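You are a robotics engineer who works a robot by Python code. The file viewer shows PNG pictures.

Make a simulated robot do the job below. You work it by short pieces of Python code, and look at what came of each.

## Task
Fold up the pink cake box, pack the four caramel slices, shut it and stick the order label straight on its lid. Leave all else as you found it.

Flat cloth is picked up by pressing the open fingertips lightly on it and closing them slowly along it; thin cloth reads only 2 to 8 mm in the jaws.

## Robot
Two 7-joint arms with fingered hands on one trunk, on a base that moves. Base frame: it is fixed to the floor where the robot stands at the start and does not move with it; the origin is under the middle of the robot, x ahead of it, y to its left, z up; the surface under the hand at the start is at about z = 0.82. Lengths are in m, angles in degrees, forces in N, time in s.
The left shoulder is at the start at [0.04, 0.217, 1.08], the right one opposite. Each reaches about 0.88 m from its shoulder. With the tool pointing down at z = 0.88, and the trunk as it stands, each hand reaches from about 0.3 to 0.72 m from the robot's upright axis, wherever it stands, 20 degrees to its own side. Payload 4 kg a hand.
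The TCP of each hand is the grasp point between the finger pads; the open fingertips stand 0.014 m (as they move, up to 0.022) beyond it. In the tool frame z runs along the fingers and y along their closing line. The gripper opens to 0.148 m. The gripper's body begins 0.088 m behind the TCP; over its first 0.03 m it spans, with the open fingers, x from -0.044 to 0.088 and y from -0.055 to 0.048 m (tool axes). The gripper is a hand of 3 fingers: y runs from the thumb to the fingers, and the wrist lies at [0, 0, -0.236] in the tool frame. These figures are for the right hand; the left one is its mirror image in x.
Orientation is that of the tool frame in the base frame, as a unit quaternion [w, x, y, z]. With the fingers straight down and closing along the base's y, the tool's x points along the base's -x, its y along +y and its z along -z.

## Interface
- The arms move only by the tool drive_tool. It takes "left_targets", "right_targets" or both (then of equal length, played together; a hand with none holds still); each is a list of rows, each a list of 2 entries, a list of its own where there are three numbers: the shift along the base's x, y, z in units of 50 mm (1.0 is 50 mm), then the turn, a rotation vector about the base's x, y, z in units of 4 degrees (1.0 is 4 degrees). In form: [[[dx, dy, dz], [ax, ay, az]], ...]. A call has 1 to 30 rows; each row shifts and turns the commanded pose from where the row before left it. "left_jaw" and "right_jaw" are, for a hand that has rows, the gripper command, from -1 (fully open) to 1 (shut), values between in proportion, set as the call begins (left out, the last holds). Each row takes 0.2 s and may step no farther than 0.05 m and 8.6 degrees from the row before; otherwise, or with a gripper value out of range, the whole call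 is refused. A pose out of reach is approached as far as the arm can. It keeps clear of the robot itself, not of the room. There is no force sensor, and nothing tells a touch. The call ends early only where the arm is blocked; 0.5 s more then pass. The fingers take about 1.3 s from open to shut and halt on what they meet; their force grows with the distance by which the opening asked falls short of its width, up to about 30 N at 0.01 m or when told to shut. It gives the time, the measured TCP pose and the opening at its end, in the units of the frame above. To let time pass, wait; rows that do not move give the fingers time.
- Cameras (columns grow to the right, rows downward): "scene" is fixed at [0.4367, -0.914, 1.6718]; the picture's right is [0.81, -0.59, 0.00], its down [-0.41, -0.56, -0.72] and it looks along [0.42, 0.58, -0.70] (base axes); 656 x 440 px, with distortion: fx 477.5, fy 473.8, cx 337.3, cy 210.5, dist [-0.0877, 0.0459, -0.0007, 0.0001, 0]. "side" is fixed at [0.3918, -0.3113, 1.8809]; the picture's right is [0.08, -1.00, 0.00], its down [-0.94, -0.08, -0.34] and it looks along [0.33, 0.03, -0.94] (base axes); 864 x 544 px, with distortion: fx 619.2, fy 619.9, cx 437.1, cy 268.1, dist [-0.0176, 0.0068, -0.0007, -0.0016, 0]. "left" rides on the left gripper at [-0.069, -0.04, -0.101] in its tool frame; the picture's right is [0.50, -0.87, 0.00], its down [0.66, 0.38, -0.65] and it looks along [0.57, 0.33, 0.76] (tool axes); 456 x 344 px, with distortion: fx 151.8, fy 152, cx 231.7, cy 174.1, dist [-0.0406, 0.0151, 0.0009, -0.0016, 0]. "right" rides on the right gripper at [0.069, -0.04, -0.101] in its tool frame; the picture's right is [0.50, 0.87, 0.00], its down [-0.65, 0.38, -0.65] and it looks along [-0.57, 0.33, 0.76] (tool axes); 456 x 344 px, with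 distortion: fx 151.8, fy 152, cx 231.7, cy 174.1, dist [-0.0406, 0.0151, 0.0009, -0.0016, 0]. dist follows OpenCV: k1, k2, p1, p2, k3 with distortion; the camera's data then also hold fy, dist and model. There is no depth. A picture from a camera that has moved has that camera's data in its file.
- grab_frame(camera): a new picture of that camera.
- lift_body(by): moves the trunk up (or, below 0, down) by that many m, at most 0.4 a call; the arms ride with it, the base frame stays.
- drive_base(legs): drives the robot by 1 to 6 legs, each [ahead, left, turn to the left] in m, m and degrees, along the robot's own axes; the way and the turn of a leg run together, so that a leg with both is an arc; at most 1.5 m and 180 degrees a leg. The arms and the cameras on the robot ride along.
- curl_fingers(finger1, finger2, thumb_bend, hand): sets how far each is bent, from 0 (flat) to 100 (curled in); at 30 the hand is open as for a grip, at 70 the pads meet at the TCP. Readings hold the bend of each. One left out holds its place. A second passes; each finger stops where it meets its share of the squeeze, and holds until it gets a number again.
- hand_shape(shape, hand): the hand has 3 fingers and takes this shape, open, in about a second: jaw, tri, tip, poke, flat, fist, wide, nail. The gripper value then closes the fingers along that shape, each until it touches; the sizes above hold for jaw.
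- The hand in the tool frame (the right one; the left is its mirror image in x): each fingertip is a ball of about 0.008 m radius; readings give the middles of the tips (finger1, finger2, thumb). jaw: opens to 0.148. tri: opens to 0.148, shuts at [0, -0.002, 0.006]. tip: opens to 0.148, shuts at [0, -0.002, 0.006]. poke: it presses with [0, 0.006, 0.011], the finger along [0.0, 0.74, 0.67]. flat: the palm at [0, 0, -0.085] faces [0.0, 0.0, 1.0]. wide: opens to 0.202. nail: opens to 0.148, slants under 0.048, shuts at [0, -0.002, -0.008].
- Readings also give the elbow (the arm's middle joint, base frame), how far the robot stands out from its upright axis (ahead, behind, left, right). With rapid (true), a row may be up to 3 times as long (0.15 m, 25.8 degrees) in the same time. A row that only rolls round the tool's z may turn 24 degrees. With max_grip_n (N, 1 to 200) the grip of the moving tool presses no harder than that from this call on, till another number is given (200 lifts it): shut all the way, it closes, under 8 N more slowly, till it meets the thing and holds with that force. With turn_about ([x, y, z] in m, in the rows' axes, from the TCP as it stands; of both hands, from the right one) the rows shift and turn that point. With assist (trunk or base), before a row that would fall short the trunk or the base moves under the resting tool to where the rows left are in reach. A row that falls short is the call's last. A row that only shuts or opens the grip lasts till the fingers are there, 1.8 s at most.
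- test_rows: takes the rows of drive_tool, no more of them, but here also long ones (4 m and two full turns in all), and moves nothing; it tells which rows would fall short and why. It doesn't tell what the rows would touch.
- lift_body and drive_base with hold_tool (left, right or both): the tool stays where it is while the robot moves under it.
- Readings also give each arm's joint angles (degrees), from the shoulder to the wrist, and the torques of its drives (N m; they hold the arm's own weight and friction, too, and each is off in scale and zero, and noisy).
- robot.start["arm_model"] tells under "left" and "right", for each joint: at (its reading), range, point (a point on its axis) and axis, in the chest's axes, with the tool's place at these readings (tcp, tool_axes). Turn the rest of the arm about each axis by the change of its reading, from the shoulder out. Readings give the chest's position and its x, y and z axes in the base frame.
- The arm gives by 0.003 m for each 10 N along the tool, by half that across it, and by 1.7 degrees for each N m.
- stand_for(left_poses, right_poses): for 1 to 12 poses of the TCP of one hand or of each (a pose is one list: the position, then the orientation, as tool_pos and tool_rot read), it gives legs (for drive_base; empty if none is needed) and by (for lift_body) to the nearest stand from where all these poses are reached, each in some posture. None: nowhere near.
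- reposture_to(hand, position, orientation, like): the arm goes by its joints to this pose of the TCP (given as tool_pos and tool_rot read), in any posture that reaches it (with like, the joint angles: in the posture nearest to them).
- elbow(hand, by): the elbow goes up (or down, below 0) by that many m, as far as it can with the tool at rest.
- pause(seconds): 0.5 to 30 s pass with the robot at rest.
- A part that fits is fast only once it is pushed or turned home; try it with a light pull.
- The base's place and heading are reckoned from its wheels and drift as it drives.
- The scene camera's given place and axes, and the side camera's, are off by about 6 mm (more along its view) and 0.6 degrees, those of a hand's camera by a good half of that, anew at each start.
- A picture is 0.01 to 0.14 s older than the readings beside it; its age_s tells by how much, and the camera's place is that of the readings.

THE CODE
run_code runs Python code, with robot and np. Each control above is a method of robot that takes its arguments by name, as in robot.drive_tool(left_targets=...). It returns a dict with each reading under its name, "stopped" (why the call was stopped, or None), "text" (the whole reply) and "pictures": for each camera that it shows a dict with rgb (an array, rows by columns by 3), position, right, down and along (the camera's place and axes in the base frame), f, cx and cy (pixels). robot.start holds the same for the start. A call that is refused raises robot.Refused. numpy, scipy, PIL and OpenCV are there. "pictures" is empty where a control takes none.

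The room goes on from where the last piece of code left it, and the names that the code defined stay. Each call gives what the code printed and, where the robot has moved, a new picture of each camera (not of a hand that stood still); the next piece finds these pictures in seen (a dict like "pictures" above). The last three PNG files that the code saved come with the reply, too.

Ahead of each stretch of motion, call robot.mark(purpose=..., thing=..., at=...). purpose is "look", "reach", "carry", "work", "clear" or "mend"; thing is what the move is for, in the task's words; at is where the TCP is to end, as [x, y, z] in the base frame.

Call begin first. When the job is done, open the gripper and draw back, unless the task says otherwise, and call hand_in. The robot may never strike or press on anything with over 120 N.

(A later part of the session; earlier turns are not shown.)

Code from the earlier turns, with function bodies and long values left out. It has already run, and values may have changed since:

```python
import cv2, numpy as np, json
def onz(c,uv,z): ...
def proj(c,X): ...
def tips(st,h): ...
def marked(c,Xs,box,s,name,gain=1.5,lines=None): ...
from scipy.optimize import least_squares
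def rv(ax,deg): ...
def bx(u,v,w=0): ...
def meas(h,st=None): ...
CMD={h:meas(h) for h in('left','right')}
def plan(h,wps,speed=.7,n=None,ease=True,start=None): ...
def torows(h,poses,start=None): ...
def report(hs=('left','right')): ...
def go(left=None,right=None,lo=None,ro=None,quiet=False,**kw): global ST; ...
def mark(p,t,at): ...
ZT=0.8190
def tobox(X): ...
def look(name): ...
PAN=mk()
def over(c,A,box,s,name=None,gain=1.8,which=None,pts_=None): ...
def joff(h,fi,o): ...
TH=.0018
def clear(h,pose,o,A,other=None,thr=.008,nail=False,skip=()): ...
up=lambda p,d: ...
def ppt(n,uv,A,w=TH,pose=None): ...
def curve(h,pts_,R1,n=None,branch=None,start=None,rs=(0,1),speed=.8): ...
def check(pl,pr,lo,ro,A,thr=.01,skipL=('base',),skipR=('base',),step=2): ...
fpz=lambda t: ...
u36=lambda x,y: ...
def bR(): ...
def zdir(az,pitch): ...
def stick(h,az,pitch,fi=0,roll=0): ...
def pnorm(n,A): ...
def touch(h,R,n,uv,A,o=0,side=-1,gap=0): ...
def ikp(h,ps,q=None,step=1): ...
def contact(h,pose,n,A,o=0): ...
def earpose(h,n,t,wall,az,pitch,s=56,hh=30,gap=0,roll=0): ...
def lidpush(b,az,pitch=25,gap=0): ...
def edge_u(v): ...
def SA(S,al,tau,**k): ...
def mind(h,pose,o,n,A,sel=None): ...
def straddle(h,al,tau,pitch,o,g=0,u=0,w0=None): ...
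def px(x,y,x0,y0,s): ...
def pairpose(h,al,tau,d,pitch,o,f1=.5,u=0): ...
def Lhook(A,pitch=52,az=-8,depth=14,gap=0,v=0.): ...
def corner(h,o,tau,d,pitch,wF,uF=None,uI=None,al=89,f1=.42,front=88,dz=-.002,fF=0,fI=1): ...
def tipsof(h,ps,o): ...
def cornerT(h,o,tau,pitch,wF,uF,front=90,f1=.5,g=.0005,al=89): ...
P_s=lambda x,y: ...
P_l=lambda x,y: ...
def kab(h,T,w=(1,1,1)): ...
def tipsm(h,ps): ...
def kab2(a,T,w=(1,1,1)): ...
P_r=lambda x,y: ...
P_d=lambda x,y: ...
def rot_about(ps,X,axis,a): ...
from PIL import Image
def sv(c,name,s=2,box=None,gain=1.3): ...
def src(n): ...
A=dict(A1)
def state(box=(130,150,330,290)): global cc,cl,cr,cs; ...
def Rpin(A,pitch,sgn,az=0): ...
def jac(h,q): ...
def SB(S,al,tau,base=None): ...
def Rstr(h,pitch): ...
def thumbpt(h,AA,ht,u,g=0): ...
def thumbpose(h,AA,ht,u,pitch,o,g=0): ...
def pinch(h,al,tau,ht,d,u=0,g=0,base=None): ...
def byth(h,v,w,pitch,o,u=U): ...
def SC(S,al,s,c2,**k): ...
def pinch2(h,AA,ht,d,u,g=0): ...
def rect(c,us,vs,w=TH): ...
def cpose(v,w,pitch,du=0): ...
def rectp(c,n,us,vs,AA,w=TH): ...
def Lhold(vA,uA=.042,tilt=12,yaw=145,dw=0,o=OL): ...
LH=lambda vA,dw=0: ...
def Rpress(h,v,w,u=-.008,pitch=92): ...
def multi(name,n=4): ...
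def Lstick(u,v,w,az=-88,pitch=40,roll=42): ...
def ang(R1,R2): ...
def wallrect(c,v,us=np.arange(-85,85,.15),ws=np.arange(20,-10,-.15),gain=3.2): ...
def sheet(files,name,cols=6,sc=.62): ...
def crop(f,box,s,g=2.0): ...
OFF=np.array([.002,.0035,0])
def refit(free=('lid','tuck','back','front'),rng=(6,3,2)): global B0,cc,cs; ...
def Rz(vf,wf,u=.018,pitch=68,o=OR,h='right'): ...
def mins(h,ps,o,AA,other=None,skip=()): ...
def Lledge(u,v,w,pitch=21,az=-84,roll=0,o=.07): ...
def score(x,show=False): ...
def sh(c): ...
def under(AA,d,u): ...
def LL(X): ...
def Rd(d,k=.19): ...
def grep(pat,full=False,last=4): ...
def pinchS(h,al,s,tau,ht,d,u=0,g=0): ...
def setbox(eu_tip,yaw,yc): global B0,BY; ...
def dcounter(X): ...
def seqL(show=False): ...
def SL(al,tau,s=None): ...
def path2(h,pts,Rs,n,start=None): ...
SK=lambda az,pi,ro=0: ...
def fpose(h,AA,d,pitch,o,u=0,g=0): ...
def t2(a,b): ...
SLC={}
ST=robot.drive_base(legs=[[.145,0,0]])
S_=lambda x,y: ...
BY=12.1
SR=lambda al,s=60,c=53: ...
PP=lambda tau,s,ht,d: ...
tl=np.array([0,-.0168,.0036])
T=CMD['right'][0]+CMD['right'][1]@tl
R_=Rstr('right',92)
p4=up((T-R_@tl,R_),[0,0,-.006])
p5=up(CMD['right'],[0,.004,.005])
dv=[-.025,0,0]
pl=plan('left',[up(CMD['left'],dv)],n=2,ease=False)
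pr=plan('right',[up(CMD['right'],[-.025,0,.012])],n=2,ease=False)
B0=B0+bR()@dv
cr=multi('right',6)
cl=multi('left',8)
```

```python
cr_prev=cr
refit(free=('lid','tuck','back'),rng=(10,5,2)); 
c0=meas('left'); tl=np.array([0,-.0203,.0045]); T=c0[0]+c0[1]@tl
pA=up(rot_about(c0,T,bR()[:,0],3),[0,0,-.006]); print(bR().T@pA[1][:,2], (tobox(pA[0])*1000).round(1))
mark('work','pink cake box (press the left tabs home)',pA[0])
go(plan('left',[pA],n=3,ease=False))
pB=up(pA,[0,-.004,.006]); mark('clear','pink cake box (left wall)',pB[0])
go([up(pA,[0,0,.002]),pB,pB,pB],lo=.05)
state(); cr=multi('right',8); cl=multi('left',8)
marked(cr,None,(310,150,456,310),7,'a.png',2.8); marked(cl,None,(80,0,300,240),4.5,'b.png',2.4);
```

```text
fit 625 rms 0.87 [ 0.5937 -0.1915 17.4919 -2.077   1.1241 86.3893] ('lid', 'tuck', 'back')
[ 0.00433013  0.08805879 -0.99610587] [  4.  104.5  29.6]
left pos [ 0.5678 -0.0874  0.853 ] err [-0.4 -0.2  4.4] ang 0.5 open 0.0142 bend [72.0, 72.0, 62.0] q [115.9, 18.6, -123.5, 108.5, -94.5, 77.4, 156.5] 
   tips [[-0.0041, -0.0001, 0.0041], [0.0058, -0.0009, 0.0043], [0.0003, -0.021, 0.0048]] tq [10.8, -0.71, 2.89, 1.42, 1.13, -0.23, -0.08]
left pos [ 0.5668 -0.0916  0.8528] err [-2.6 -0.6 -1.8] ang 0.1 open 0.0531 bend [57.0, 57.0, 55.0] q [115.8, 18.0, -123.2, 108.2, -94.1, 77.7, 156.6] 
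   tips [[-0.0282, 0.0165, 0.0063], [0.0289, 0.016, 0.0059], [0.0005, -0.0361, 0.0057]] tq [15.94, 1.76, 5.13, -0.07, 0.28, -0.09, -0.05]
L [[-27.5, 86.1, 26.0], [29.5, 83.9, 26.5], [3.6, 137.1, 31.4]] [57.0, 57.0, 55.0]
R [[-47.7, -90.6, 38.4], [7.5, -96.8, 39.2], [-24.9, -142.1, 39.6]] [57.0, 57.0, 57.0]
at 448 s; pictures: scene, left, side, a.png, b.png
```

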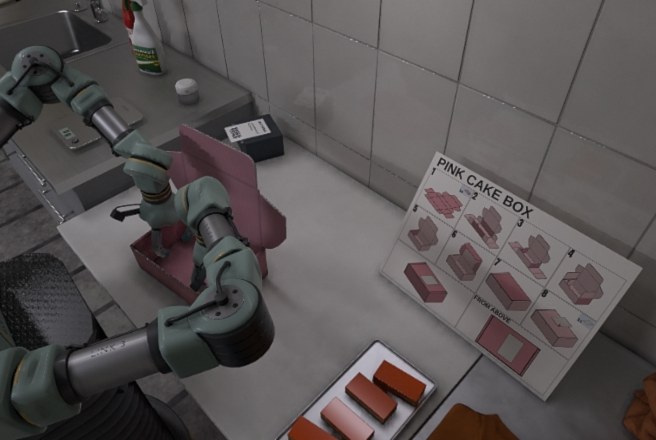

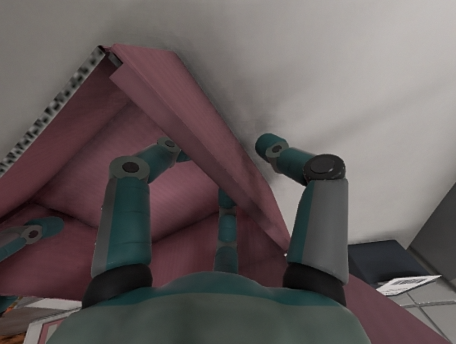

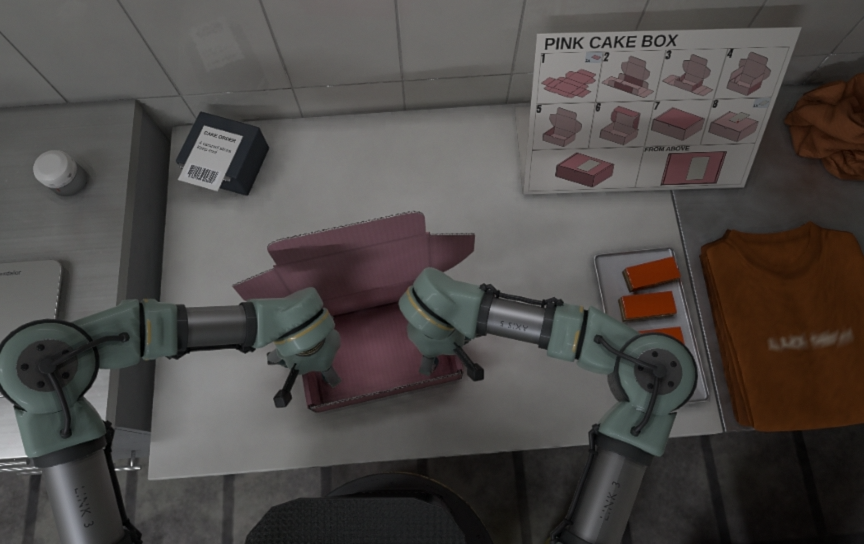

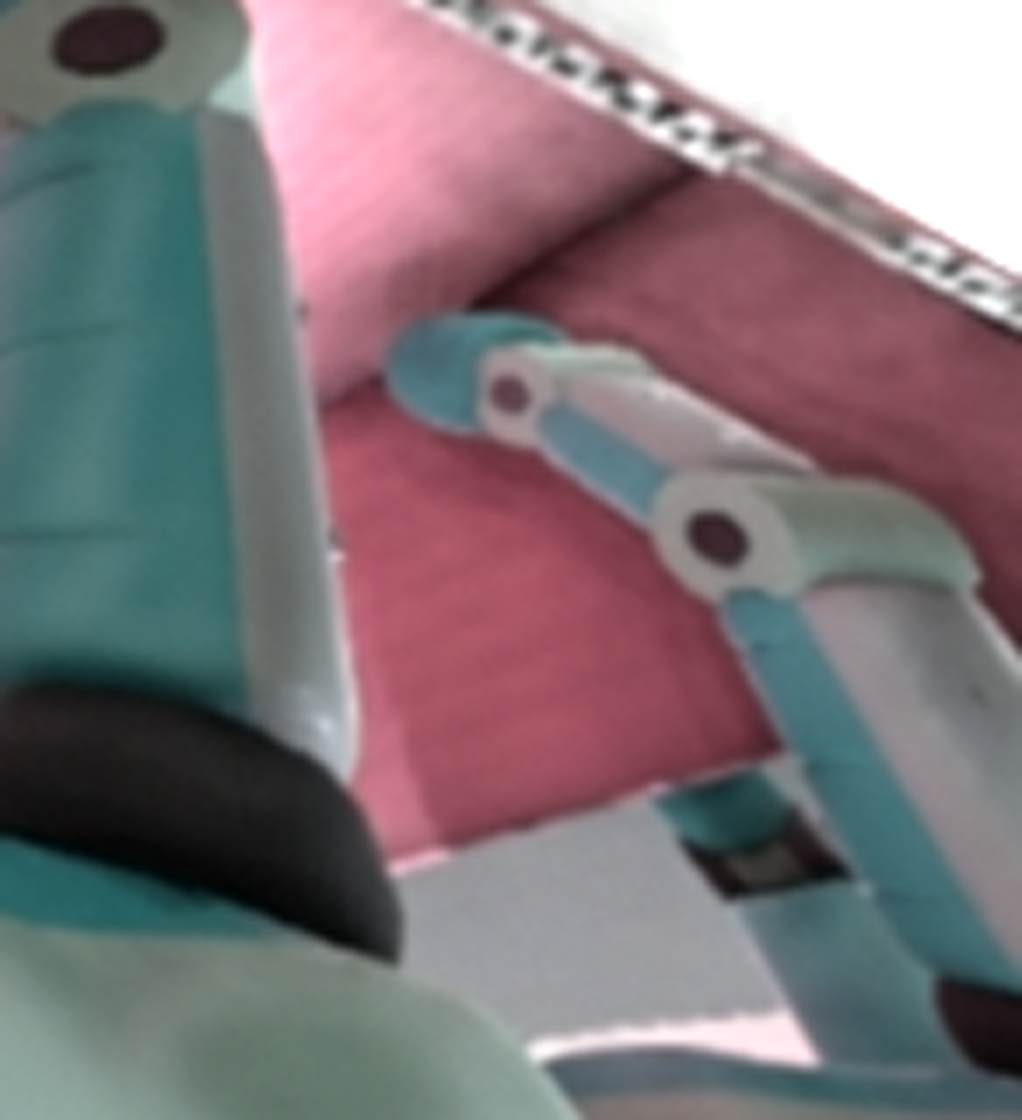

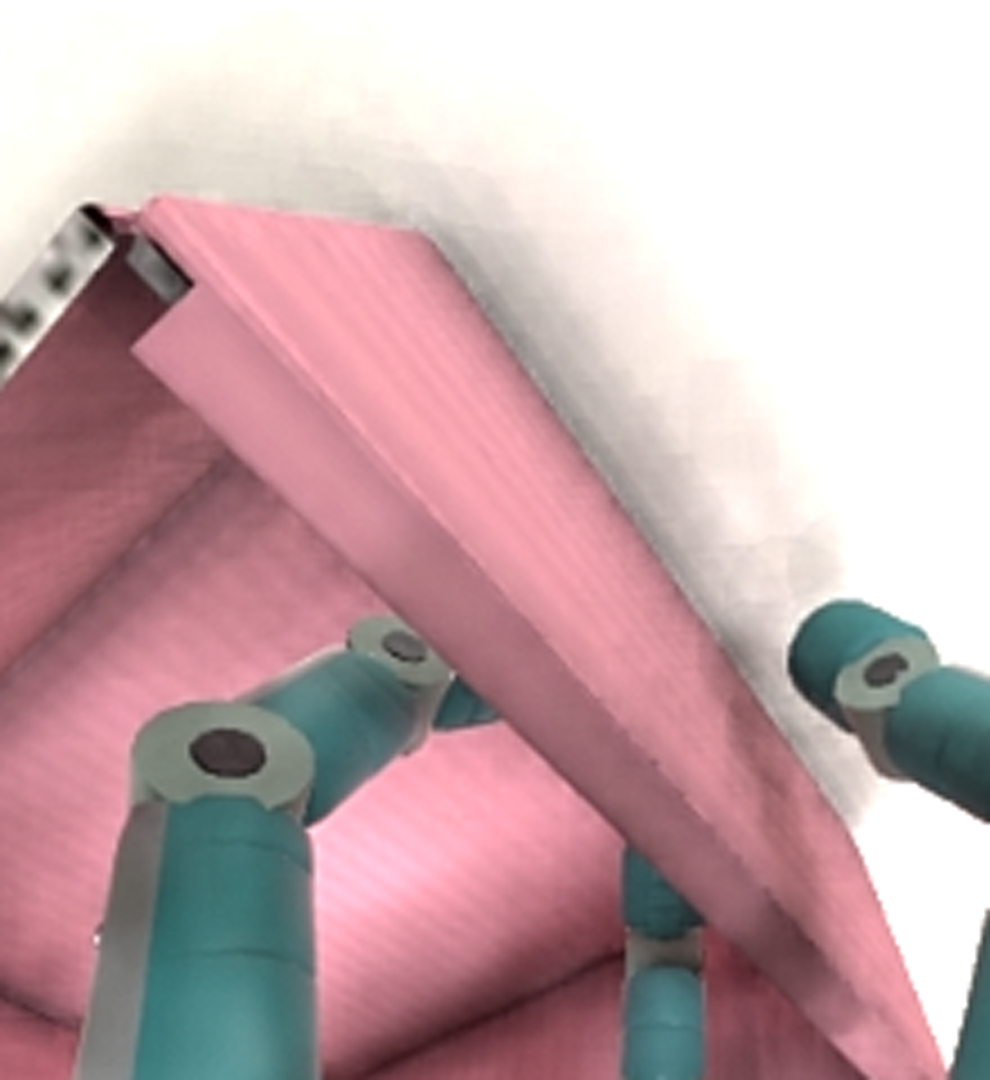

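```python
cL=CMD['left']; cR=CMD['right']
pl=curve('left',[up(cL,[0,.003,.045])[0],up(cL,[0,.012,.085])[0],up(cL,[0,.05,.115])[0]],Rstr('left',86),speed=.6)
pr=curve('right',[up(cR,[0,.002,.04])[0],up(cR,[0,0,.078])[0]],cR[1],n=len(pl))
B0=B0+bR()@[0,-.003,0]; check(pl,None,.052,.05,A,thr=.006,step=1); B0=B0-bR()@[0,-.003,0]; check(None,pr,.052,.05,A,thr=.006,step=1,skipL=tuple(PAN))
mark('clear','pink cake box',pl[-1][0])
go(pl,pr); refit(free=('lid','tuck','back')); state(); cr=multi('right',10); cs=multi('side',10); cc=multi('scene',10)
marked(cr,None,(220,60,420,260),5.5,'a.png',2.8); marked(cs,None,(280,300,480,420),6,'b.png',2.4); marked(cc,None,(120,200,230,300),10,'c.png',2.6);
```

```text
left pos [ 0.5529 -0.044   0.9687] err [-1.4 -0.7 -0.9] ang 0.2 open 0.0501 bend [57.0, 56.0, 56.0] q [127.9, 33.8, -117.6, 112.8, -86.5, 84.3, 145.7] 
   tips [[-0.0282, 0.0165, 0.0063], [0.0289, 0.016, 0.0059], [0.0, -0.0328, 0.0062]] tq [13.63, -1.33, 5.35, -1.26, 0.38, -0.13, -0.1]
right pos [ 0.6084 -0.2973  0.9429] err [-2.4  0.4  1. ] ang 0.1 open 0.0489 bend [57.0, 57.0, 57.0] q [108.2, 29.1, -96.7, 103.5, -110.6, 109.9, 120.5] 
   tips [[0.0277, 0.0163, 0.0062], [-0.0279, 0.0153, 0.0055], [0.0001, -0.0328, 0.0067]] tq [13.93, -1.35, 3.84, -0.93, 0.16, 0.06, 0.01]
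fit 654 rms 0.86 [ 0.5934 -0.1935 17.897  -1.3769  0.7671 85.9879] ('lid', 'tuck', 'back')
L [[-24.0, 135.5, 144.5], [33.1, 135.4, 145.0], [4.8, 184.3, 141.2]] [57.0, 56.0, 56.0]
R [[-46.5, -87.2, 117.1], [8.7, -93.9, 117.9], [-24.1, -138.9, 118.3]] [57.0, 57.0, 57.0]
at 450 s; pictures: scene, right, left, side, a.png, b.png, c.png
```

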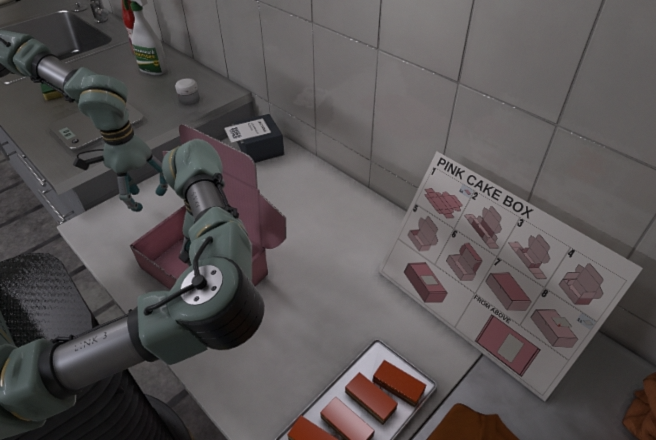

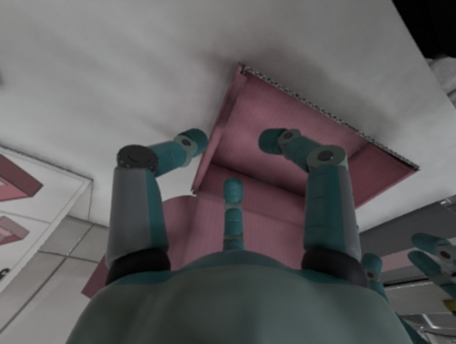

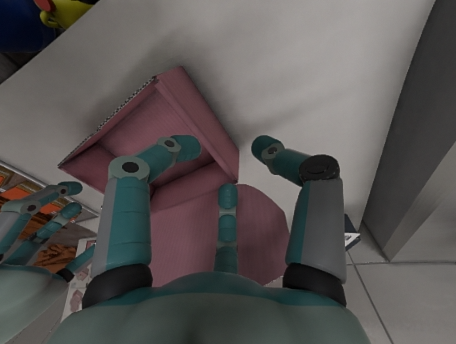

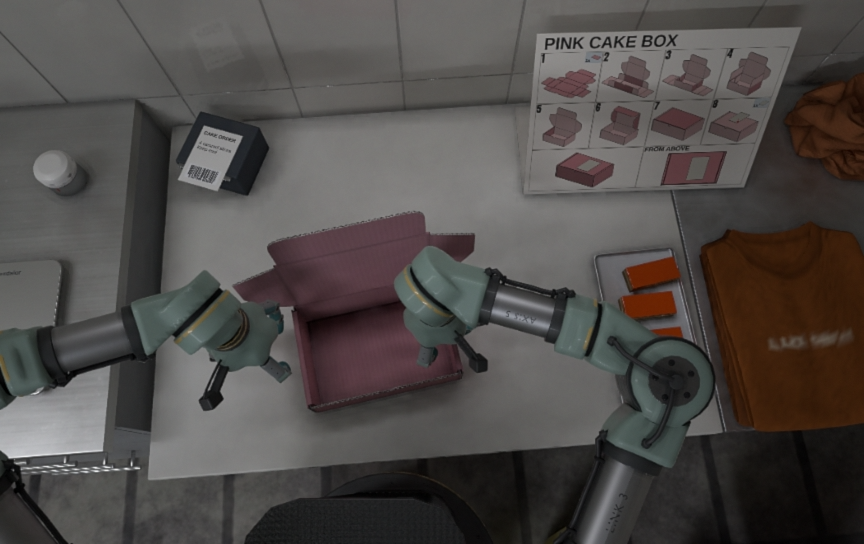

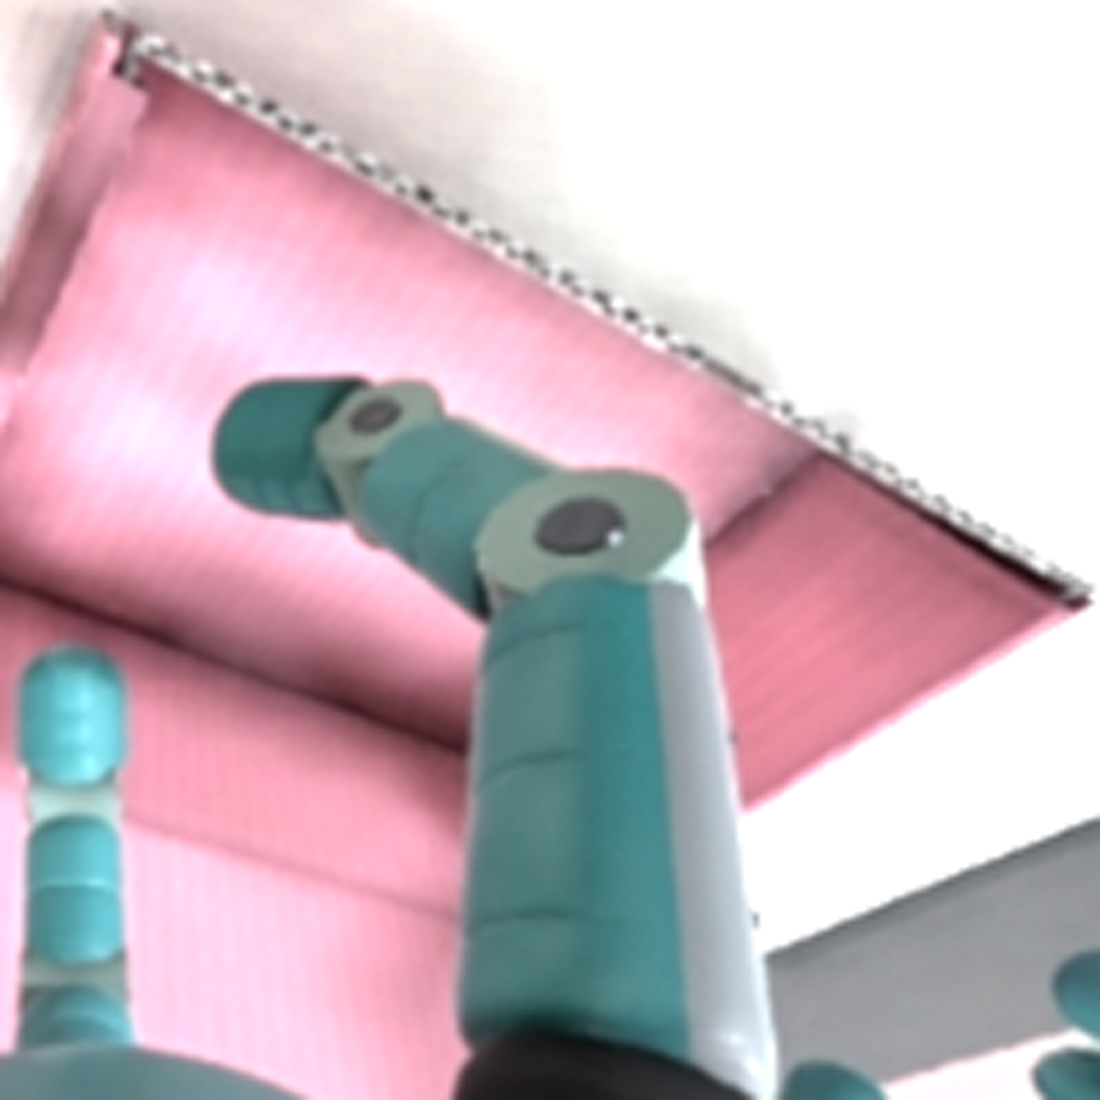

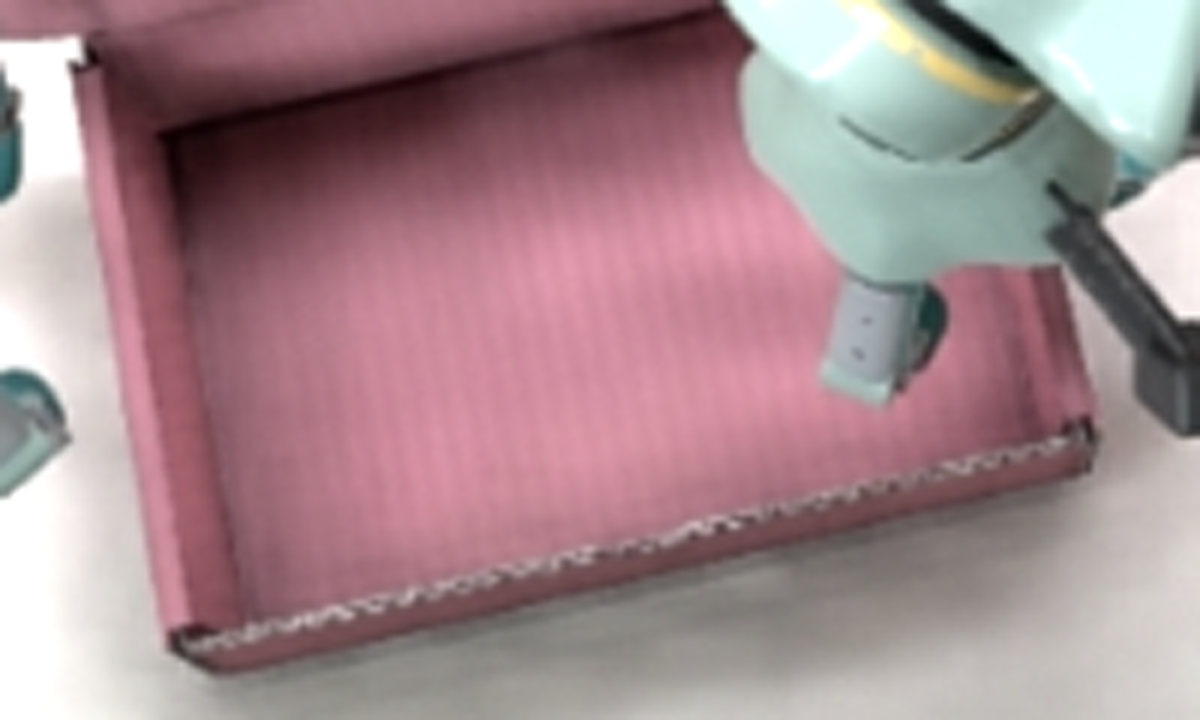

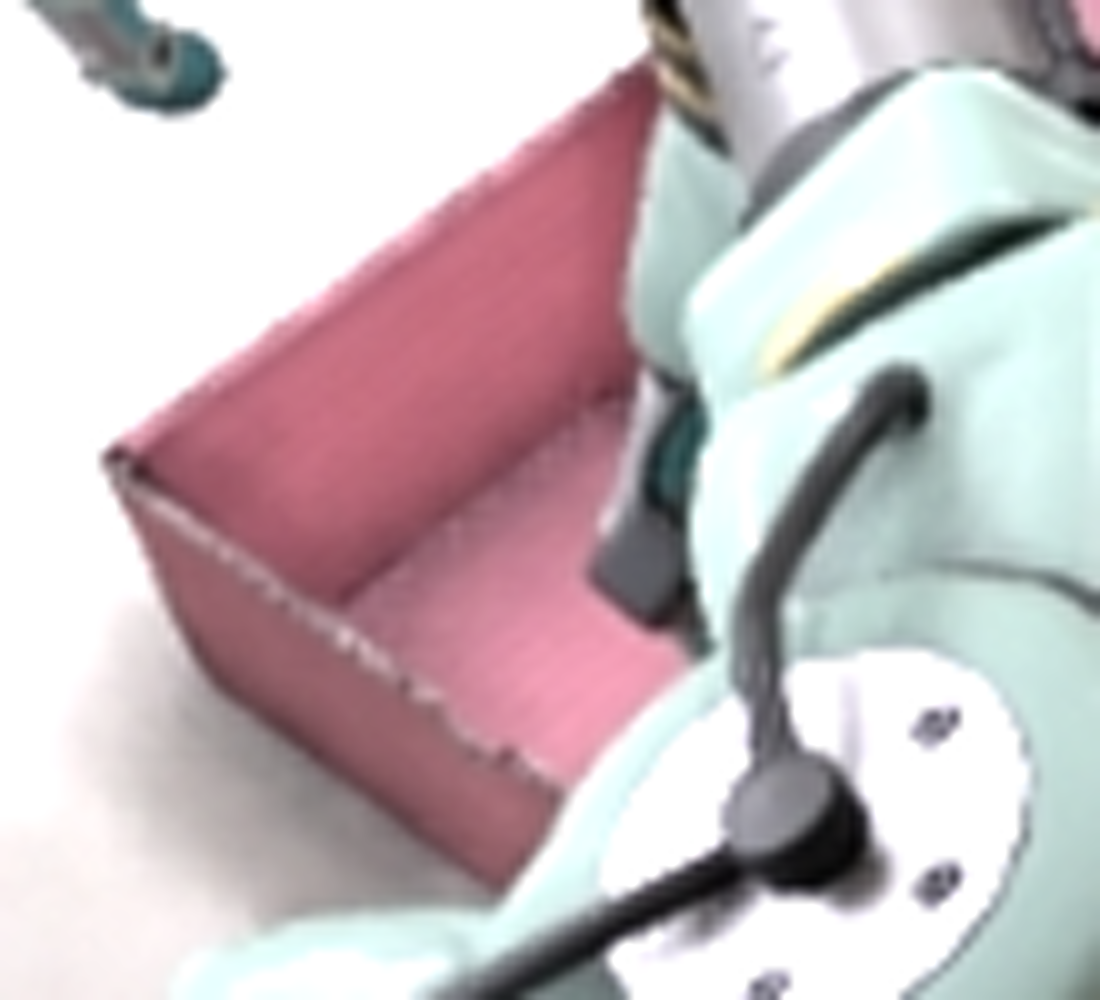

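```python
S_=lambda x,y:px(x,y,280,300,6)
for nm,p,w in [('Lfoot',(163,140),.002),('Lfoot',(200,370),.002),('Lfoot',(241,610),.002),('Rfoot',(1018,310),.002),('Rfoot',(1036,425),.002),('Ltop in',(103,75),.08),('Ltop in',(197,625),.08),('Ltop out',(72,72),.08),('Ltop out',(166,635),.08),('Rtop in',(1062,420),.08),('Rtop out',(1094,420),.08),('Rtop out',(1062,270),.08),('FL bottom',(218,672),0),('FR bottom',(1088,470),0),('front top',(300,617),.077),('front top',(1000,457),.077),('back floor',(400,75),.002)]:
    print(nm,(tobox(onz(sh(cs),S_(*p),ZT+w))*1000).round(1))
R_=lambda x,y:px(x,y,220,60,5.5)
for p in [(767,490),(710,545),(815,457)]: print('rc',(tobox(onz(cr,R_(*p),ZT+.002))*1000).round(1))
```

```text
Lfoot [ 74.5 113.6   2. ]
Lfoot [  5.8 114.1   2. ]
Lfoot [-63.3 114.    2. ]
Rfoot [ -30.  -116.5    2. ]
Rfoot [ -63.2 -113.8    2. ]
Ltop in [ 73.5 114.4  80. ]
Ltop in [-76.7 113.6  80. ]
Ltop out [ 76.2 122.5  80. ]
Ltop out [-77.4 121.8  80. ]
Rtop in [ -75.7 -116.    80. ]
Rtop out [ -77.6 -124.1   80. ]
Rtop out [ -37.  -125.3   80. ]
FL bottom [-78.3 123.4   0. ]
FR bottom [ -78.6 -125.3    0. ]
front top [-80.2  87.8  77. ]
front top [-81. -98.  77.]
back floor [78.2 43.1  2. ]
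rc [-56.3 113.    2. ]
rc [-34.1 114.4   2. ]
rc [-70.3 116.    2. ]
at 450 s; pictures: none, as the robot has not moved
```

```python
B0=B0+bR()@[0,-.0008,0]; A.update(front=89.5); Ab=dict(A); print(B0,BY,A)
def flapfr(h,AA):
    S=h[0].upper(); sg=1 if S=='L' else -1; n='flap'+S
    P=ppt(n,[(250,sg*111),(250,sg*161),(300,sg*111)],AA,TH/2); e=(P[1]-P[0])/.05; s=(P[2]-P[0])/.05
    return e,s,pnorm(n,AA)
def flappose(h,AA,s_mm,D_mm,inc,sgn=1,lag=0):
    S=h[0].upper(); sg=1 if S=='L' else -1; e,s,n=flapfr(h,AA)
    X=ppt('flap'+S,[(157+s_mm,sg*(111+D_mm))],AA,TH/2)
    a=np.radians(lag); e,n=np.cos(a)*e-np.sin(a)*n,np.cos(a)*n+np.sin(a)*e
    z=-np.cos(np.radians(inc))*s-np.sin(np.radians(inc))*e; y=sgn*n; R=np.c_[np.cross(y,z),y,z]
    return (X-R@[0,-.002,.006],R)
for h in('left','right'):
  for sgn in(1,-1):
    ps=[flappose(h,dict(A,flapL=t,flapR=t),112,48,30,sgn) for t in (0,30,60,90,110)]
    w=plan(h,[ps[0]],speed=.9)+plan(h,ps[1:],start=ps[0],speed=.9); r=ikp(h,w)
    print(h,sgn,len(w),r[len(plan(h,[ps[0]],speed=.9))-1],r[-1],max(e for q,e in r))
    for t,p in zip((0,30,60,90,110),ps): print('    ',t,clear(h,p,.002,dict(A,flapL=t,flapR=t),None,thr=.012,skip=('flapL','flapR')))
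def Rsl(yaw,tilt=0):
    y=np.array([np.cos(np.radians(yaw)),np.sin(np.radians(yaw)),0]); z=np.array([0,0,-1.]); R=np.c_[np.cross(y,z),y,z]
    return rv(R[:,0],tilt)@R
for k in SLC:
    c,yaw=SLC[k]; R=Rsl(yaw); p=(np.r_[c[:2],.84]+OFF-R@[0,.0303,.006],R); print(k,p[0].round(3),ikp('right',plan('right',[p],speed=.9))[-1])
```

```text
[ 0.59566689 -0.19080832  0.819     ] 17.896992540750347 {'front': 89.5, 'back': np.float64(85.98793066366565), 'lid': np.float64(-1.376882321564613), 'flapR': 2, 'tuck': np.float64(0.7671496566438154), 'earBR': 90, 'earFR': 90, 'sideR': 90, 'stripR': 90, 'inR': 90, 'earBL': 90, 'flapL': 0, 'earFL': 90, 'sideL': 90, 'stripL': 90, 'inL': 90}
left 1 27 (array([ 116.,   45., -107.,   91.,  -74.,   84.,   30.]), np.float64(0.0)) (array([ 127.,   16., -110.,  105., -113.,  105.,  170.]), np.float64(0.0043)) 0.0043
     0 
     30 
     60 
     90 
     110 
left -1 28 (array([ 143.,   28., -145.,   93.,  -23.,   62.,  170.]), np.float64(0.1323)) (array([ 168.,  -12., -145.,  142.,   48.,   57.,  170.]), np.float64(0.5445)) 0.5445
     0 
     30 
     60 
     90 
     110 
right 1 28 (array([106.,  23., -99.,  45., -89., 121., -27.]), np.float64(0.0001)) (array([ 116.,   24.,  -97.,  103., -125.,  106.,  142.]), np.float64(0.0)) 0.0001
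     0 
     30 
     60 
     90 
     110 
right -1 27 (array([103.,  22., -92.,  43., -97., 125., 151.]), np.float64(0.0)) (array([  69.,   24.,  -31.,  133., -162.,  162.,  170.]), np.float64(0.463)) 0.463
     0 
     30 
     60 
     90 
     110 
1 [ 0.557 -0.663  0.846] (array([ 100.,   81., -102.,  107., -123.,  107.,  156.]), np.float64(0.0))
2 [ 0.615 -0.664  0.846] (array([  98.,   72., -100.,   94., -121.,  106.,  162.]), np.float64(0.0))
3 [ 0.678 -0.652  0.846] (array([  96.,   62., -100.,   79., -119.,  105.,  157.]), np.float64(0.0))
4 [ 0.738 -0.665  0.846] (array([  95.,   51., -101.,   55., -116.,  104.,  137.]), np.float64(0.0))
at 450 s; pictures: none, as the robot has not moved
```

```python
OS_=.117; TILT=4
def Rsl(yaw,tilt=TILT):
    y=np.array([np.cos(np.radians(yaw)),np.sin(np.radians(yaw)),0]); z=np.array([0,0,-1.]); R=np.c_[np.cross(y,z),y,z]
    R2=rv(R[:,0],tilt)@R
    return R2 if R2[2,1]<=0 else rv(R[:,0],-tilt)@R
FM=np.array([0,.0303,.006])
def slpose(c,yaw,z): R=Rsl(yaw); return (np.r_[c[:2],z]-R@FM,R)
c,yaw=SLC[1]; G=slpose(c+OFF,yaw,.840); print((G[0]+G[1]@joff('right',2,OS_)).round(4))
pre=(G[0]+[0,0,.045],G[1])
pr=curve('right',[CMD['right'][0]+[0,-.07,.008],np.array([.57,-.55,.935]),pre[0]],pre[1],speed=.8)
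fp=flappose('left',A,112,48,30); WL=(fp[0]-.085*fp[1][:,2]+bR()@[-.01,.02,0],fp[1]); print(tobox(WL[0]))
pl=curve('left',[bx(-.005,.20,.20),WL[0]],WL[1],speed=.85)
print(len(pr),len(pl)); n=max(len(pr),len(pl))
check(pl,pr,.04,OS_,A,thr=.015,step=1)
print(robot.test_rows(left_targets=torows('left',pl+[pl[-1]]*(n-len(pl))),right_targets=torows('right',pr+[pr[-1]]*(n-len(pr))))['text'][:100])
```

```text
[ 0.4949 -0.6865  0.8468]
[0.09131629 0.2245     0.26786409]
15 13
every row is in reach
left fingertips at the last pose, as now bent (base frame): [[0.589, 0.065, 1.
at 450 s; pictures: scene, side
```

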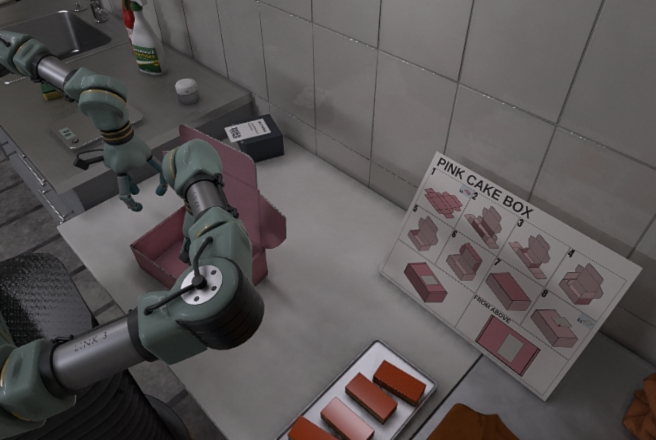

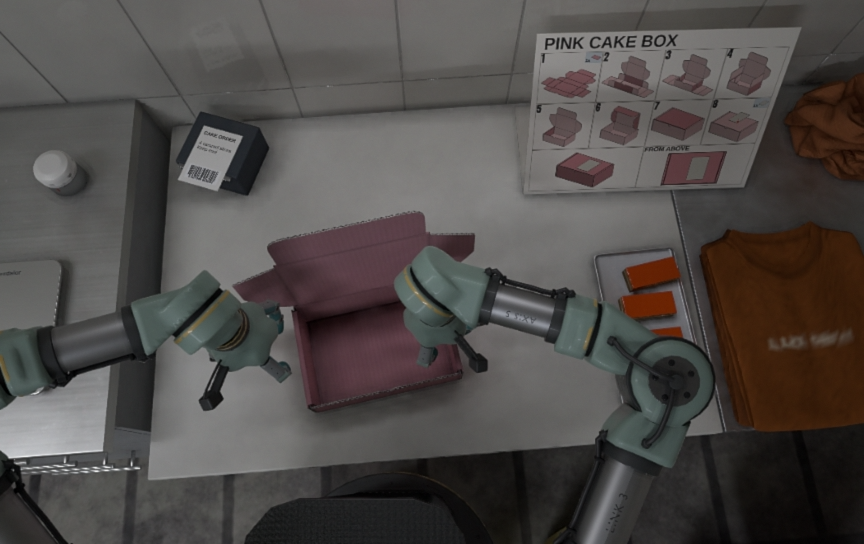

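```python
mark('reach','first caramel slice',G[0])
go(pl,pr,lo=.04,ro=OS_,max_grip_n=7); cr=multi('right',4); cs=look('side')
def slc(c,yaw,z=.846):
    d=np.array([np.sin(np.radians(yaw)),-np.cos(np.radians(yaw)),0]); e=np.array([-d[1],d[0],0]); c=np.r_[c[:2],z]
    return np.array([c-.0445*d+.0195*e,c+.0445*d+.0195*e,c+.0445*d-.0195*e,c-.0445*d-.0195*e])
def showsl(c,box,s,name,ks,off,gain=1.5):
    a=marked(c,None,box,s,None,gain)
    for k in ks:
        P=slc(SLC[k][0]+off,SLC[k][1],.846+off[2]); pp=np.concatenate([np.linspace(P[i],P[(i+1)%4],10) for i in range(4)]); q=(proj(c,pp)-box[:2]+.5)*s-.5
        cv2.polylines(a,[np.round(q*8).astype(np.int32)],True,(0,255,0),1,cv2.LINE_AA,3)
    Image.fromarray(a).save(name)
showsl(cr,(120,40,360,280),4.5,'a.png',(1,2,3,4),OFF)
```

```text
left pos [0.6109 0.0503 1.086 ] err [-2.7 -0.6 -0.9] ang 0.4 open 0.04 bend [60.0, 59.0, 59.0] q [125.7, 50.4, -107.6, 86.3, -75.1, 98.7, 20.1] 
   tips [[-0.0247, 0.0136, 0.0055], [0.0236, 0.0141, 0.0062], [-0.0005, -0.0276, 0.0069]] tq [14.04, -4.19, 6.22, 0.04, 0.61, -0.29, -0.02]
right pos [ 0.5559 -0.6645  0.8943] err [-1.5 -1.5  1.2] ang 0.1 open 0.117 bend [38.0, 38.0, 38.0] q [110.6, 78.2, -104.9, 104.7, -125.5, 121.1, 148.8] 
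   tips [[0.0581, 0.033, 0.0063], [-0.0574, 0.0331, 0.0057], [0.0003, -0.0674, 0.0063]] tq [8.23, -4.78, 4.14, 0.63, 0.1, 0.1, 0.08]
at 453 s; pictures: scene, right, left, side, a.png
```

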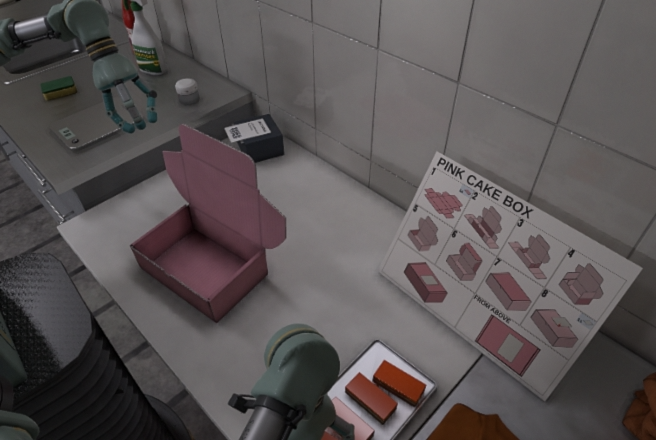

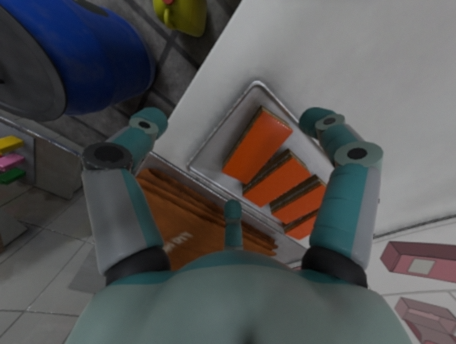

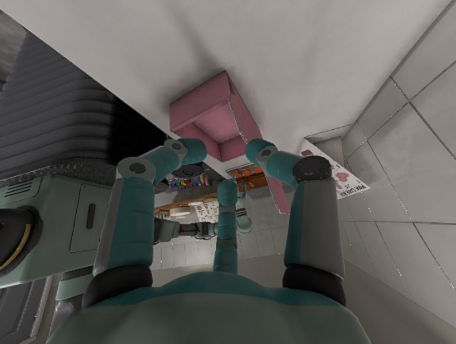

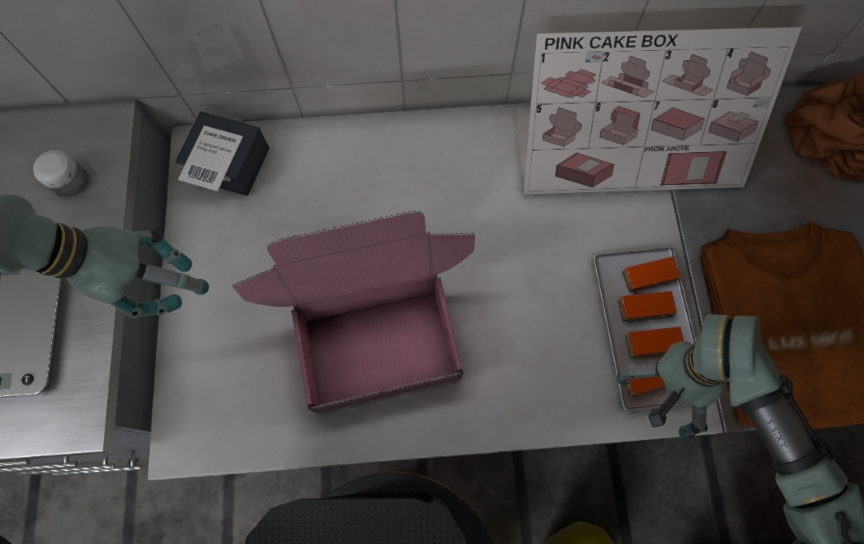

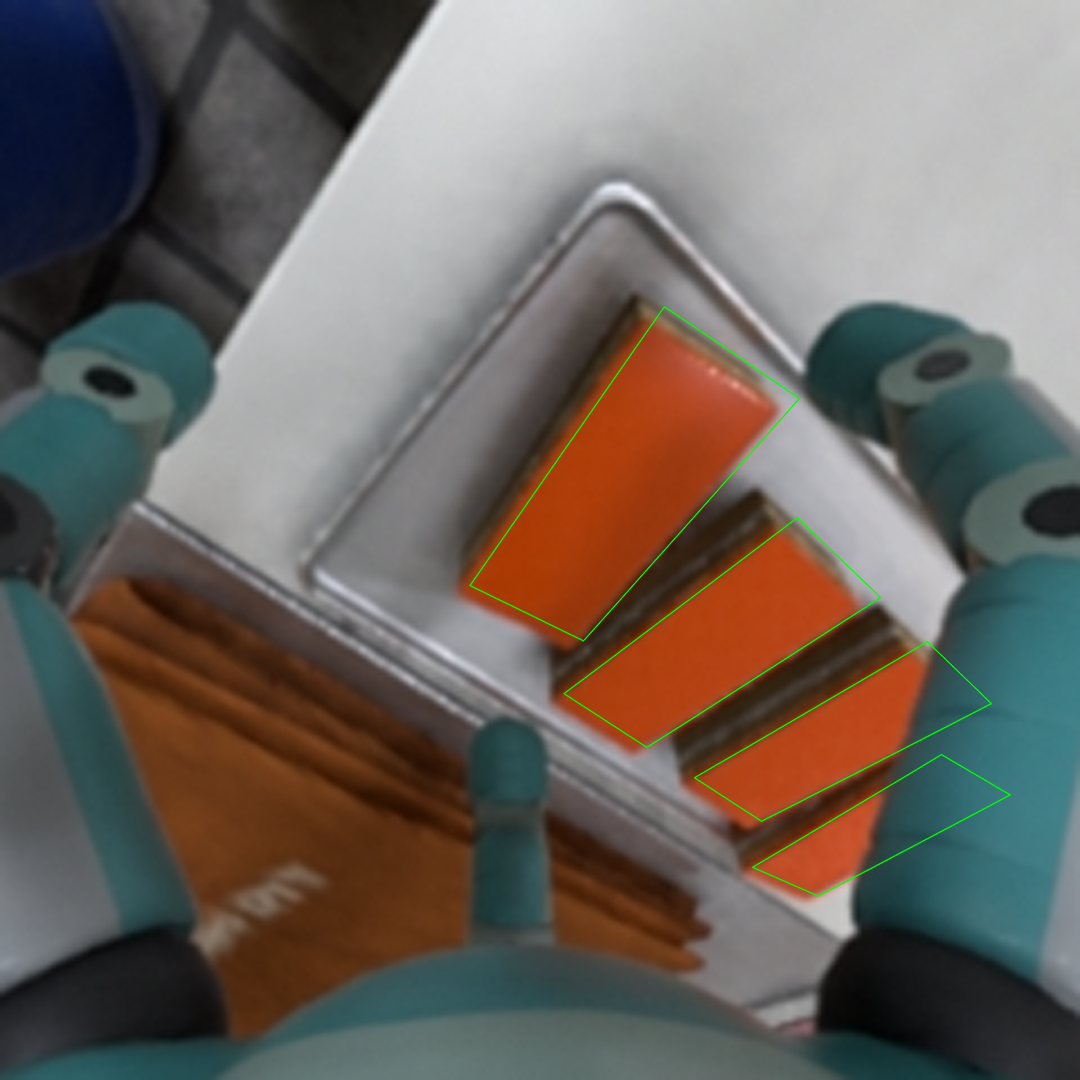

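```python
R_=lambda x,y:px(x,y,120,40,4.5)
ob=[(1,0,(778,408)),(1,1,(572,650)),(1,2,(458,590)),(1,3,(647,316)),(2,3,(778,525)),(2,1,(635,755)),(2,2,(553,698)),(3,1,(752,828)),(3,2,(684,780))]
def f(d): return np.concatenate([proj(cr,slc(*SLC[k])[i][None]+d)[0]-R_(*p) for k,i,p in ob])
s=least_squares(f,np.zeros(3),x_scale=.001); print(s.x.round(4),s.fun.round(1)); OFFS=s.x.copy()
refit(free=('lid','tuck','back','front'))
cs=multi('side',6); cc=multi('scene',6)
over(sh(cs),A,(220,190,500,430),4,'a.png',1.8); over(sh(cc),A,(110,110,310,330),5,'b.png',1.8); print(A)
```

```text
[ 0.0014 -0.0008  0.0006] [ 0.7  0.  -0.4 -0.7 -0.3  0.5 -0.3  0.3  0.7  0.1  0.  -0.7 -0.3  0.2
 -0.4 -0.6 -0.2  0.5]
fit 754 rms 0.73 [ 0.5936 -0.194  18.0374 -1.7909  1.1205 86.2334 93.3441] ('lid', 'tuck', 'back', 'front')
{'front': np.float64(93.34407316006093), 'back': np.float64(86.23343927052736), 'lid': np.float64(-1.7909030106114079), 'flapR': 2, 'tuck': np.float64(1.1205187920898538), 'earBR': 90, 'earFR': 90, 'sideR': 90, 'stripR': 90, 'inR': 90, 'earBL': 90, 'flapL': 0, 'earFL': 90, 'sideL': 90, 'stripL': 90, 'inL': 90}
at 453 s; pictures: a.png, b.png
```

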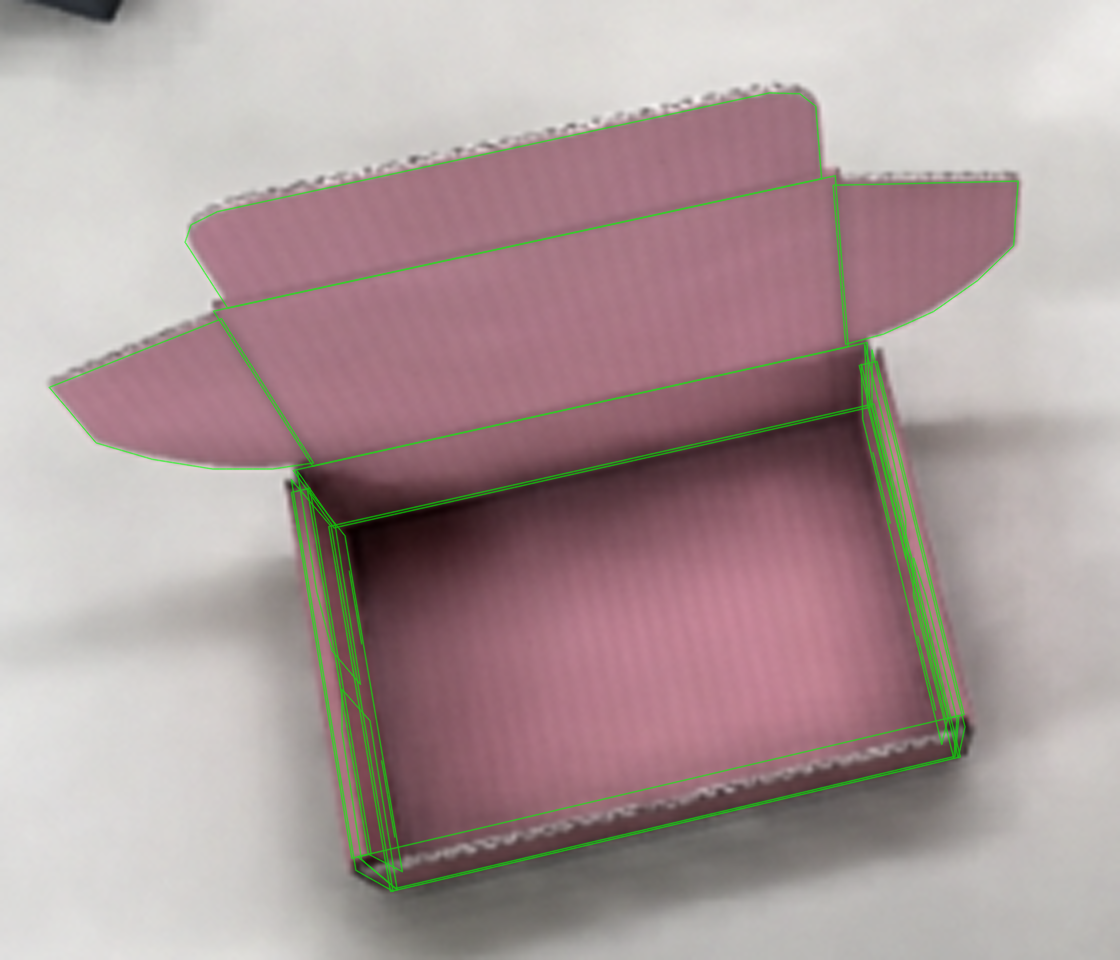

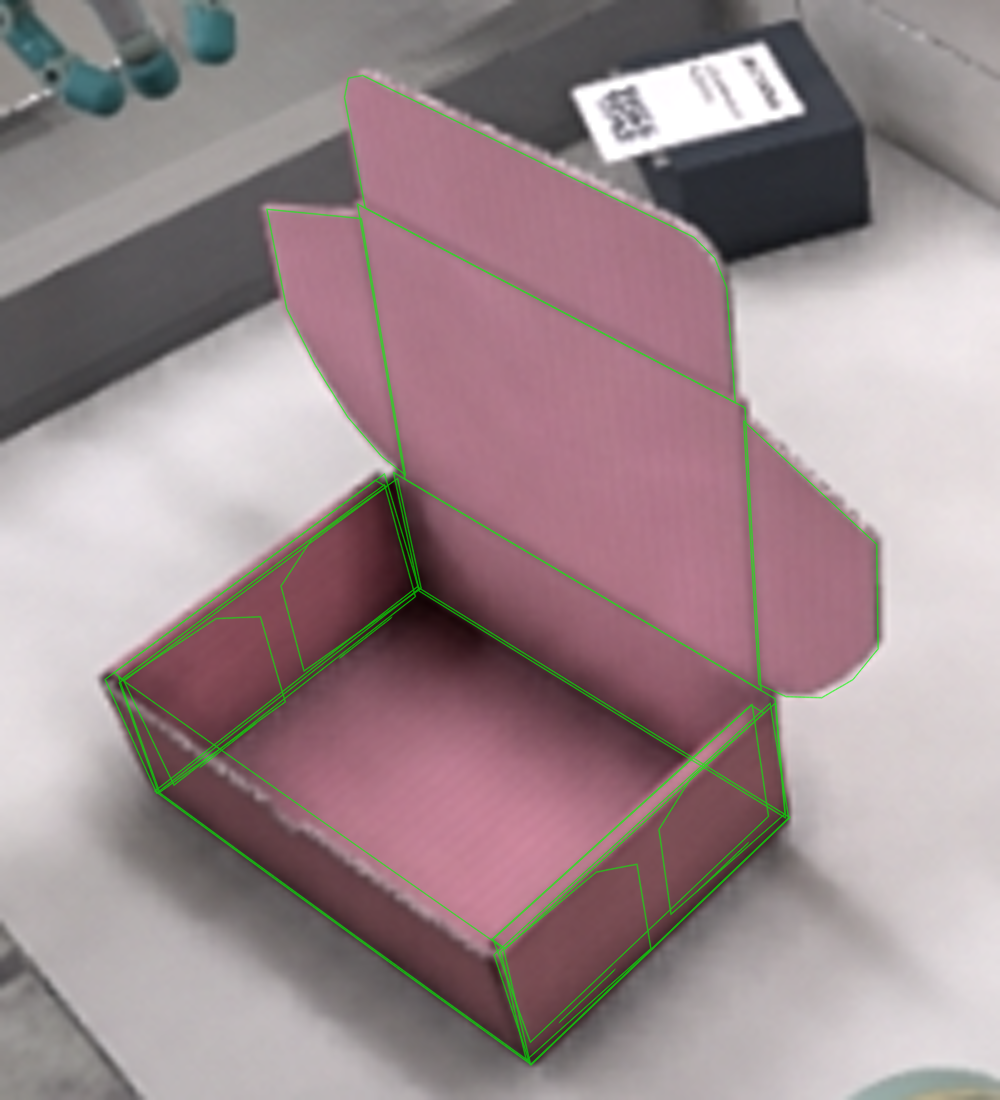

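```python
A['front']=89.5; Ab=dict(A)
c,yaw=SLC[1]; G=slpose(c+OFFS+[.001,.001,0],yaw,.8385)
go(None,plan('right',[G],n=4))
print(tips(ST,'right').round(4))
mark('work','first caramel slice (grip)',G[0])
ST=robot.curl_fingers(finger1=48,finger2=48,hand='right'); print(ST['stopped']); report(['right']); print(tips(ST,'right').round(4))
cr=look('right'); showsl(cr,(120,40,400,280),4,'a.png',(1,),OFFS)
```

```text
right pos [ 0.556  -0.6677  0.8473] err [-1.9 -1.4  0.7] ang 0.2 open 0.117 bend [38.0, 38.0, 38.0] q [103.2, 79.0, -104.8, 105.0, -123.7, 111.5, 153.4] 
   tips [[0.0581, 0.033, 0.0063], [-0.0574, 0.0331, 0.0057], [0.0003, -0.0674, 0.0063]] tq [7.68, -2.83, 4.31, 0.75, 0.18, -0.02, 0.1]
[[ 0.5658 -0.6019  0.8387]
 [ 0.6068 -0.7098  0.8392]
 [ 0.4926 -0.6913  0.8458]]
None
right pos [ 0.5561 -0.6674  0.8478] err [-1.8 -1.1  1.2] ang 0.3 open 0.0962 bend [41.0, 44.0, 41.0] q [103.2, 79.0, -104.7, 104.9, -123.6, 111.5, 153.3] 
   tips [[0.0541, 0.0306, 0.0074], [-0.049, 0.0266, 0.0065], [0.0003, -0.0674, 0.0063]] tq [7.49, -2.46, 3.99, 0.23, 0.13, 0.05, 0.05]
[[ 0.565  -0.6061  0.8384]
 [ 0.5979 -0.7039  0.8393]
 [ 0.4927 -0.6911  0.8462]]
at 455 s; pictures: scene, right, side, a.png
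```

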